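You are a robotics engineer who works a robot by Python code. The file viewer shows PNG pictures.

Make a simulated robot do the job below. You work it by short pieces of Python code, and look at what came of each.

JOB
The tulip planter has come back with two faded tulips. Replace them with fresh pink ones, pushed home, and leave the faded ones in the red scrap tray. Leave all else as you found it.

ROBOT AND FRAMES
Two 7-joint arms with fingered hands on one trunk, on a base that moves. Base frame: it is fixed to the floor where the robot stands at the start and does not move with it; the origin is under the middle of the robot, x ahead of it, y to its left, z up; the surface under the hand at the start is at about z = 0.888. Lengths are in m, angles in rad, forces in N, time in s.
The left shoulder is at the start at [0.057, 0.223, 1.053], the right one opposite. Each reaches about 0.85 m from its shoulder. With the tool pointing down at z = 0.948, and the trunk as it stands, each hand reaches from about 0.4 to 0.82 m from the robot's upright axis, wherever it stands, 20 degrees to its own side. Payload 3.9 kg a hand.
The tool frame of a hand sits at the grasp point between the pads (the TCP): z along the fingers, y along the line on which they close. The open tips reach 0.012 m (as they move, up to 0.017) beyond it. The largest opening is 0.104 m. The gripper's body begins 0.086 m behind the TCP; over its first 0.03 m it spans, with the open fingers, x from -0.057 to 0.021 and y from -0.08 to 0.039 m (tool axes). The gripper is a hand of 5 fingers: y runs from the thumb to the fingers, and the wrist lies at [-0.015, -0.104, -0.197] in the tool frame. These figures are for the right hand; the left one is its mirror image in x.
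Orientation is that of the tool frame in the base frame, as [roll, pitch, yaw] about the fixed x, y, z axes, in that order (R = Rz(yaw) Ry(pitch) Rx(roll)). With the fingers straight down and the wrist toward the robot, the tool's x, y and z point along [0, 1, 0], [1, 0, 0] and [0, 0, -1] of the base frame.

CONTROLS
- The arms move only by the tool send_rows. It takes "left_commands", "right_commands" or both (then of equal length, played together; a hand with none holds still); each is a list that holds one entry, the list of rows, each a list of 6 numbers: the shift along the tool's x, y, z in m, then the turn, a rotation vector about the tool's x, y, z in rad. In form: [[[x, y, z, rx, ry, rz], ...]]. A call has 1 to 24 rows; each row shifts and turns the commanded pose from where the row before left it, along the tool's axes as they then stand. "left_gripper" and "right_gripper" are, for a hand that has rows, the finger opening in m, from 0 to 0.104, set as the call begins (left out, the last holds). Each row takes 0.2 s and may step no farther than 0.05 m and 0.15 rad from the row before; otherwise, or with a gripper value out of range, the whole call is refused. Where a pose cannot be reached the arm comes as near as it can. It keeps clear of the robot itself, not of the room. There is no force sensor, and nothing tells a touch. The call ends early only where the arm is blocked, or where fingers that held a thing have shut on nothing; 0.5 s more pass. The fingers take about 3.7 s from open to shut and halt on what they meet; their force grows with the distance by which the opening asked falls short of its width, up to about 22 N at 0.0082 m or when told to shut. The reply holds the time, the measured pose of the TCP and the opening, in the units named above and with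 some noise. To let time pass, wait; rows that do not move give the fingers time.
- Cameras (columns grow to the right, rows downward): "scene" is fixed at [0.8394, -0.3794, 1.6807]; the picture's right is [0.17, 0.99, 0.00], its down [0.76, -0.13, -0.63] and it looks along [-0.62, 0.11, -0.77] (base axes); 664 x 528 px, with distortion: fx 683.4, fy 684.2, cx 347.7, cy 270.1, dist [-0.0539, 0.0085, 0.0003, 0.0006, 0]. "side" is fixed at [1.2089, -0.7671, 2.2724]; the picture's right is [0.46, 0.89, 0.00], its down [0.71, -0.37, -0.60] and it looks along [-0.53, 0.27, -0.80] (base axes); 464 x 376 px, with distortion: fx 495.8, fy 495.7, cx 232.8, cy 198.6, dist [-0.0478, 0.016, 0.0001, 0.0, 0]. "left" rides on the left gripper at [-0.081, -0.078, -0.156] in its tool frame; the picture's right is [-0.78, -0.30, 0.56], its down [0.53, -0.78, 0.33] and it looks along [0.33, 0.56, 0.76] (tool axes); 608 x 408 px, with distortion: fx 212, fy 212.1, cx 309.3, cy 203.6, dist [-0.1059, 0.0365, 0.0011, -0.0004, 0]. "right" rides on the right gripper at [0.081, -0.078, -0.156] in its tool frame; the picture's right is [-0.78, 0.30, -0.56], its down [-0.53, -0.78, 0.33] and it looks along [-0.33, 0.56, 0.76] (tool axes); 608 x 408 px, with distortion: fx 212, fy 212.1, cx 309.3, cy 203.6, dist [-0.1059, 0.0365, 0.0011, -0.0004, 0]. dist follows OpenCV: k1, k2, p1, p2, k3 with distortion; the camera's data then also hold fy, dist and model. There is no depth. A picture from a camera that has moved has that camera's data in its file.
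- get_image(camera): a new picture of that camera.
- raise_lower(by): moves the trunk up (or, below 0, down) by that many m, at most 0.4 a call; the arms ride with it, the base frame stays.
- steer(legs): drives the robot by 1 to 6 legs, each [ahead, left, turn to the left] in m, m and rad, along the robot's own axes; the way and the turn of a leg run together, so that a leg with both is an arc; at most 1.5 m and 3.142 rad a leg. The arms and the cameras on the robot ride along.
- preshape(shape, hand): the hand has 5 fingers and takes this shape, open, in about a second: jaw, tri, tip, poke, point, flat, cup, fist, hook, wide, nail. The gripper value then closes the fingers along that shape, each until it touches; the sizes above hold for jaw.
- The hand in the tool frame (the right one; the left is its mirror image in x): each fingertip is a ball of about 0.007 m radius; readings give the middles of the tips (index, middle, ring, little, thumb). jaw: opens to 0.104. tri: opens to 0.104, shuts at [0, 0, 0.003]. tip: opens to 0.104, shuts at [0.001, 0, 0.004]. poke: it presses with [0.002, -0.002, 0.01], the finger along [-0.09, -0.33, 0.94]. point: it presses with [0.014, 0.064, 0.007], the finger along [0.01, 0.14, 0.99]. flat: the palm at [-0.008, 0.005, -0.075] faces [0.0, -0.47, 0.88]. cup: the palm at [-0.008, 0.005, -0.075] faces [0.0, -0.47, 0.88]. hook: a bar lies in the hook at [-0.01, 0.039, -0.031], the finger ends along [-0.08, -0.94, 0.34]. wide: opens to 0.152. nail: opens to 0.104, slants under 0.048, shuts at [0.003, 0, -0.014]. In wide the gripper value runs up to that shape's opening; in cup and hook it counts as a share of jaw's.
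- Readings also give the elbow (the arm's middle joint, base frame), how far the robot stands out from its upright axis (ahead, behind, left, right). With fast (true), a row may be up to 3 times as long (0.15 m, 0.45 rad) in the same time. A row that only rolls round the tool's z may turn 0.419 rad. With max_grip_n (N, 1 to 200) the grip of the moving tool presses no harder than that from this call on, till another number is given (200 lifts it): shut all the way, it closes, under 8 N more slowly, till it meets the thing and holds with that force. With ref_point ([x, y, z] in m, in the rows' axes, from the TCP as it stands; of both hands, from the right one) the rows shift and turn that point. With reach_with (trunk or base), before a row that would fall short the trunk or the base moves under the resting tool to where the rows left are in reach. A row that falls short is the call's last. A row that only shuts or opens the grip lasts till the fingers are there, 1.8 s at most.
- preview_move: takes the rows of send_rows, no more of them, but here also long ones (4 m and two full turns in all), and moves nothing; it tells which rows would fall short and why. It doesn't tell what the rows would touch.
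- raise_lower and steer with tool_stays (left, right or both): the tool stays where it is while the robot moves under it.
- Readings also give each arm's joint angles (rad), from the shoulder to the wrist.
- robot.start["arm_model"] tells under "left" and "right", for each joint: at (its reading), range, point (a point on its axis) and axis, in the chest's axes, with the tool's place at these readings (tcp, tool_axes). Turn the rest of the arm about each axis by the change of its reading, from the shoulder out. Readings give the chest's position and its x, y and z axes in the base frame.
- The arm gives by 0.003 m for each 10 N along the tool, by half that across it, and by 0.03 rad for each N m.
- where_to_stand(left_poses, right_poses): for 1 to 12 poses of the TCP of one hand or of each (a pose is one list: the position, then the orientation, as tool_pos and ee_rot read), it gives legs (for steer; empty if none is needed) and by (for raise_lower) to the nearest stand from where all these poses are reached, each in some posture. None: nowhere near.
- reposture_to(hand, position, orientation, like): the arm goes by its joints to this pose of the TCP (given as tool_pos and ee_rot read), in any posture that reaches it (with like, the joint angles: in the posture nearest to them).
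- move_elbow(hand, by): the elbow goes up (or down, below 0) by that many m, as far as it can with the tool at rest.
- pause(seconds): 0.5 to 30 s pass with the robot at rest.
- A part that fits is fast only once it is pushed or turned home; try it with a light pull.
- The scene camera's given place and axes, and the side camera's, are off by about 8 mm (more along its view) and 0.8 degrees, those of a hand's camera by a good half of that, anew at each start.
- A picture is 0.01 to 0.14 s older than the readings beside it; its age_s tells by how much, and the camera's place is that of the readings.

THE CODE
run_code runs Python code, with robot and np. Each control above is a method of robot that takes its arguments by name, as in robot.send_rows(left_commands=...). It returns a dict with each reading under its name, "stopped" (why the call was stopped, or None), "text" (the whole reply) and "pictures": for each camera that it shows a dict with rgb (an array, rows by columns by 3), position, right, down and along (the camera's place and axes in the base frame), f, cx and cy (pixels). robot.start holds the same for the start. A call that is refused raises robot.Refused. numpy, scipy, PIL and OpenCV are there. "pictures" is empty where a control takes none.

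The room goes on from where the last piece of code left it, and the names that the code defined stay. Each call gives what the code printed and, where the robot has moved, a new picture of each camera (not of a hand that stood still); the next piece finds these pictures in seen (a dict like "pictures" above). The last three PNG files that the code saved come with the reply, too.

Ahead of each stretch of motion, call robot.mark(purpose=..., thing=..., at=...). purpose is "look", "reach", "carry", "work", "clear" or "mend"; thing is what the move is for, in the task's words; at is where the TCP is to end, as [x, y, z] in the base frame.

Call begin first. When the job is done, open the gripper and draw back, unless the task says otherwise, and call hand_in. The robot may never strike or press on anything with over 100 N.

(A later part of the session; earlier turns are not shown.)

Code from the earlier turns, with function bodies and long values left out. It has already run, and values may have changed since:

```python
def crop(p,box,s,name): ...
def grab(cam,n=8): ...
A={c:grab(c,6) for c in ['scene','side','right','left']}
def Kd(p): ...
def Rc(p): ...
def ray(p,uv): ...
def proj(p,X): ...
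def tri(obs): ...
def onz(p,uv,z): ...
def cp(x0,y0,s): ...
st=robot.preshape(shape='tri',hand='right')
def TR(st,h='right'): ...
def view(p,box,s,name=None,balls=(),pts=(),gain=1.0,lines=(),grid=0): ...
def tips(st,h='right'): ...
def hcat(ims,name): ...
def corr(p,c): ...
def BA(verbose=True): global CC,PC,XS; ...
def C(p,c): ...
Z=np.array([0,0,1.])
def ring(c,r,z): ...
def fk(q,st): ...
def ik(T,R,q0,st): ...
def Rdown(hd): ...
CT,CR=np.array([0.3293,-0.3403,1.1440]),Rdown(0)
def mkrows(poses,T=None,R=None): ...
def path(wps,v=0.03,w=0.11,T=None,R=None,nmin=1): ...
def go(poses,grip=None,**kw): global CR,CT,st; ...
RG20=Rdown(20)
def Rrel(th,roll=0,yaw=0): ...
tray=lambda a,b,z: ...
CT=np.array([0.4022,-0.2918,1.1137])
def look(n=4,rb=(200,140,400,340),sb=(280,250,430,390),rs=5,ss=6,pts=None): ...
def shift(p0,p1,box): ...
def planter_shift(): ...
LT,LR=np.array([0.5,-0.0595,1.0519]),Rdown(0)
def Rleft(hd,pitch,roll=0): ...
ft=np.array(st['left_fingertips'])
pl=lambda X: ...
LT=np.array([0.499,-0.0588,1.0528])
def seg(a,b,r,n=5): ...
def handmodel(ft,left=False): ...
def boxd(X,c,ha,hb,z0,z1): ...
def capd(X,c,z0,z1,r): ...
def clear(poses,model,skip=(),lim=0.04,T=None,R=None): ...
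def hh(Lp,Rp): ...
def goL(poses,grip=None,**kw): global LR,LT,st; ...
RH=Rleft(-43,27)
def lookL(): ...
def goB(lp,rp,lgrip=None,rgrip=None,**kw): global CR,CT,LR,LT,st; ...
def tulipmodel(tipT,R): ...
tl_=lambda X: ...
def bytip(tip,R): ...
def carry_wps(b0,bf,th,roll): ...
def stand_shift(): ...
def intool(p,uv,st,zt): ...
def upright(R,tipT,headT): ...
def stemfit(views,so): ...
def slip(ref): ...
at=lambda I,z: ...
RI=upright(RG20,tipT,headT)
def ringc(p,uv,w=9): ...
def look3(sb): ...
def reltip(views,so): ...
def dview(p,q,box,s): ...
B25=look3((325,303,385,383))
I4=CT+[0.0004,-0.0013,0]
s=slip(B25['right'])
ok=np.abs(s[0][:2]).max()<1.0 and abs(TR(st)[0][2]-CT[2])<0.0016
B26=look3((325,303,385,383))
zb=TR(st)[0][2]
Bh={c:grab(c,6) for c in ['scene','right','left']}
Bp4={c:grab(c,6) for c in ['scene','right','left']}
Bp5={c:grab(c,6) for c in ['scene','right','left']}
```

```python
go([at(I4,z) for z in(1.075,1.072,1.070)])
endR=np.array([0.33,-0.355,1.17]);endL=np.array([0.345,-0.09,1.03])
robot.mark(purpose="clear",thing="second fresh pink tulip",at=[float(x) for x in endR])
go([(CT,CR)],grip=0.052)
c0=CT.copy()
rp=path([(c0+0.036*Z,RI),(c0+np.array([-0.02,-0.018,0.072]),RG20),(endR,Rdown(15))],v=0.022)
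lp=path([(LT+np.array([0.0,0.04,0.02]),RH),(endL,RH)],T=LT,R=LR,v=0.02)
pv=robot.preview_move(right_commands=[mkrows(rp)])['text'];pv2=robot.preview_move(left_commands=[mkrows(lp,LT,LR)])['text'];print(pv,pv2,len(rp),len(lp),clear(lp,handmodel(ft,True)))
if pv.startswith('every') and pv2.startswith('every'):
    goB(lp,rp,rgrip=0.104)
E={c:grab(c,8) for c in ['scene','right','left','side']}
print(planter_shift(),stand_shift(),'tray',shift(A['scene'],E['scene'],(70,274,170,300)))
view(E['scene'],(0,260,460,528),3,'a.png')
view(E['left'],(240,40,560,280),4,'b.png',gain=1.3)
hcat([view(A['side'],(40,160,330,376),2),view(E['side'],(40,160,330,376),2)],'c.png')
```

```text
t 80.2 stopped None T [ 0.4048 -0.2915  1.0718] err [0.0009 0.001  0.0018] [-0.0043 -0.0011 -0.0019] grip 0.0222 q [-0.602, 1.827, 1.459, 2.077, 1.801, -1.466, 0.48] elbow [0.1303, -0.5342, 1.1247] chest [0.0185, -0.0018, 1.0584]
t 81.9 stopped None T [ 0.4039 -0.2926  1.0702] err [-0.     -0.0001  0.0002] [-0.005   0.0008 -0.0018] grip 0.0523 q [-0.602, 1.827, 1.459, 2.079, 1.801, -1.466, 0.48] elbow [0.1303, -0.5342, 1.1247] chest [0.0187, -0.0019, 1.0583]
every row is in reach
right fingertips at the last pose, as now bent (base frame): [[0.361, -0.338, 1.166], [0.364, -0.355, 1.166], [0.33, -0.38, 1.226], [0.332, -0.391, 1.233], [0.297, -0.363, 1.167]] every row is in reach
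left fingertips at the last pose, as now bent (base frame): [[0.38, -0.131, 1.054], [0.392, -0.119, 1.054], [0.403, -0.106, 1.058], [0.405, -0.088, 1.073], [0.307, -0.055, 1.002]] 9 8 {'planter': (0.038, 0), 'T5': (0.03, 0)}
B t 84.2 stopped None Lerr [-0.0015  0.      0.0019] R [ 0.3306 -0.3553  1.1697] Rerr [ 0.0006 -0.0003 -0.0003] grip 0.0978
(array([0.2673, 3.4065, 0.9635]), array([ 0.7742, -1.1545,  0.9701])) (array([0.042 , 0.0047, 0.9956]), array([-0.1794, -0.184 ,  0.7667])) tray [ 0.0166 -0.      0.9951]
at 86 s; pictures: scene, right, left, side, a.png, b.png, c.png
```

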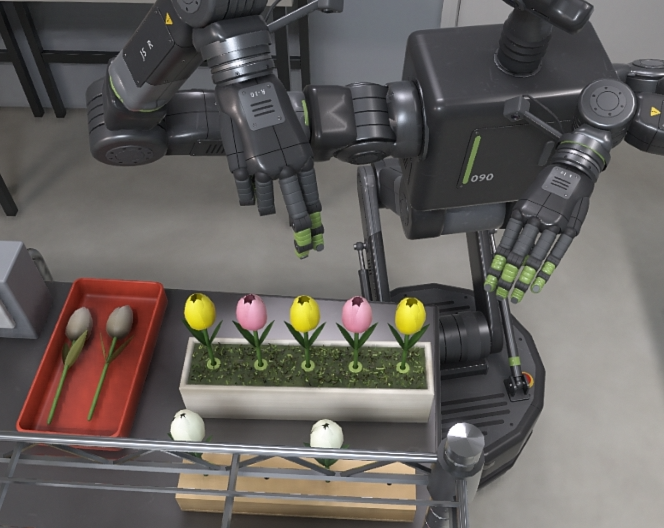

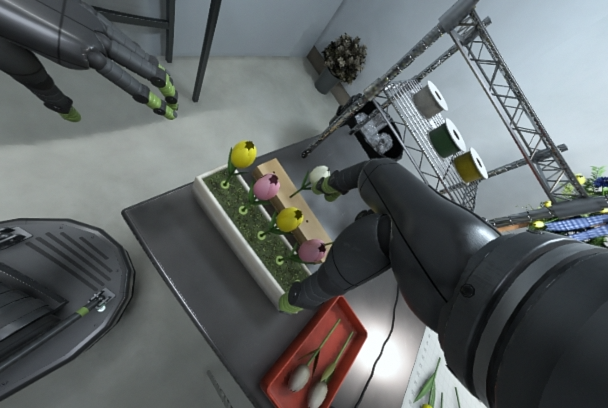

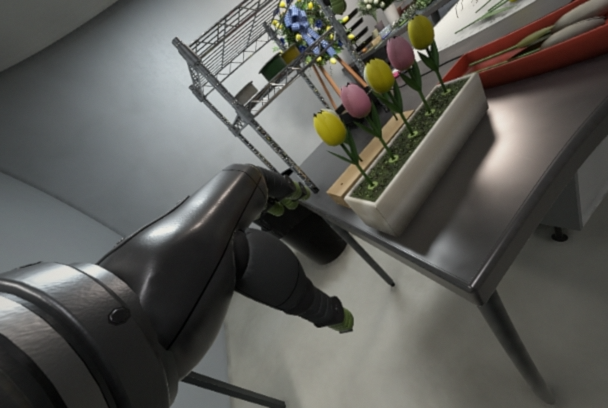

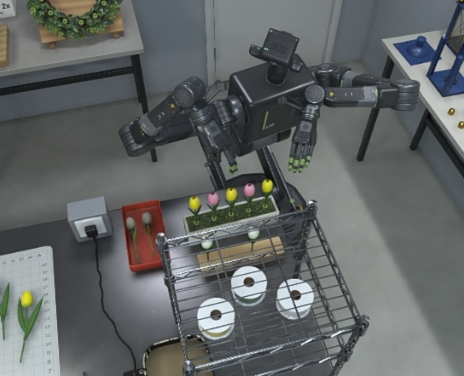

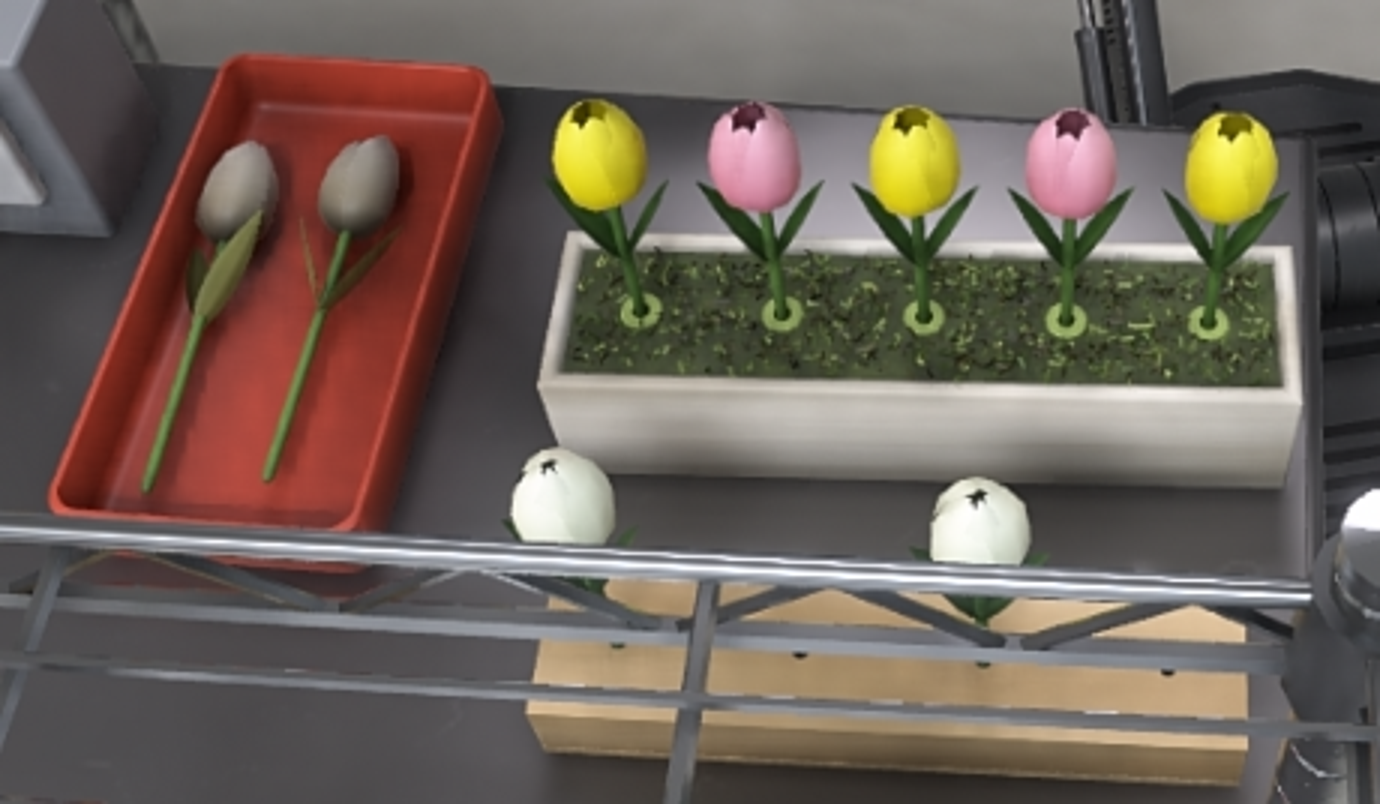

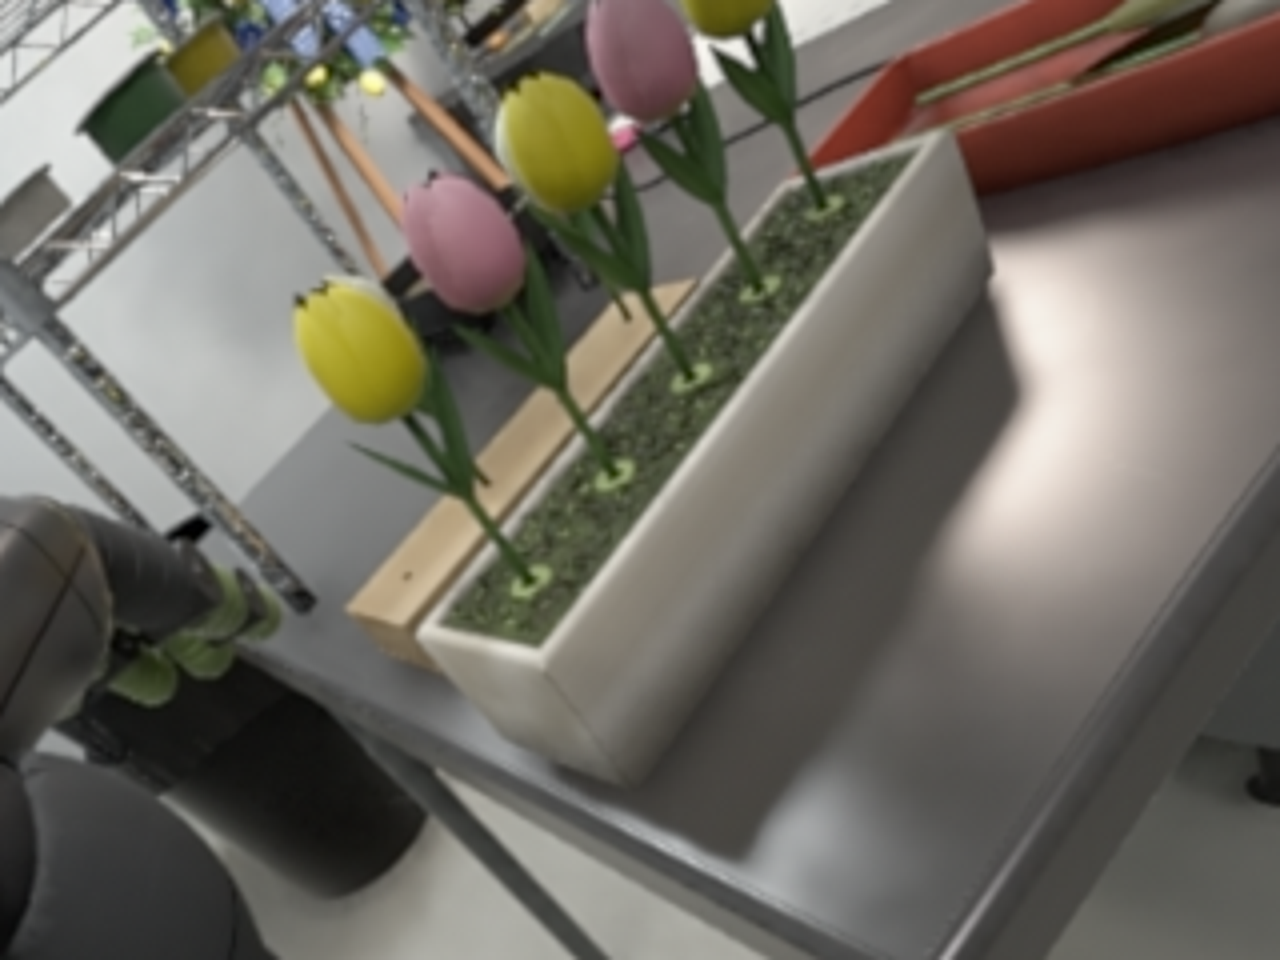

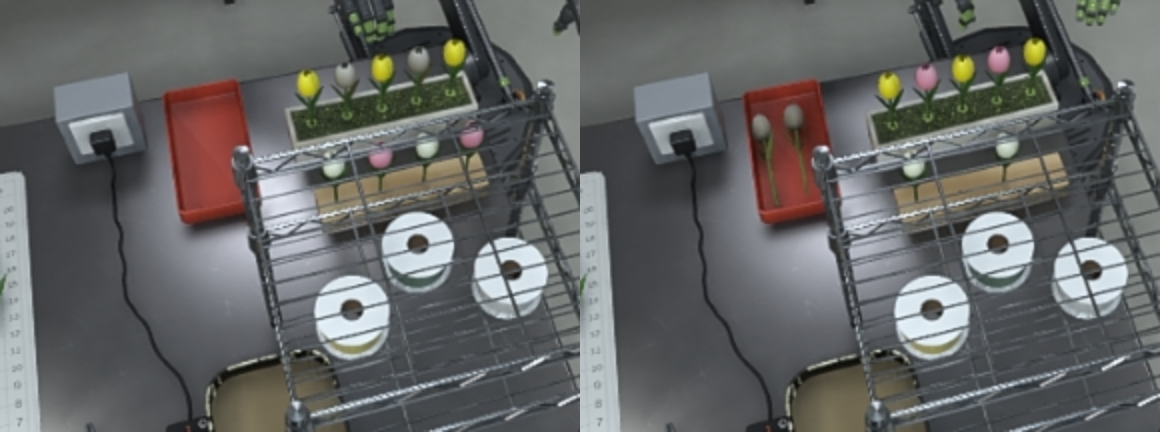

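Request:
hand_in()

```text
Handed in.
```

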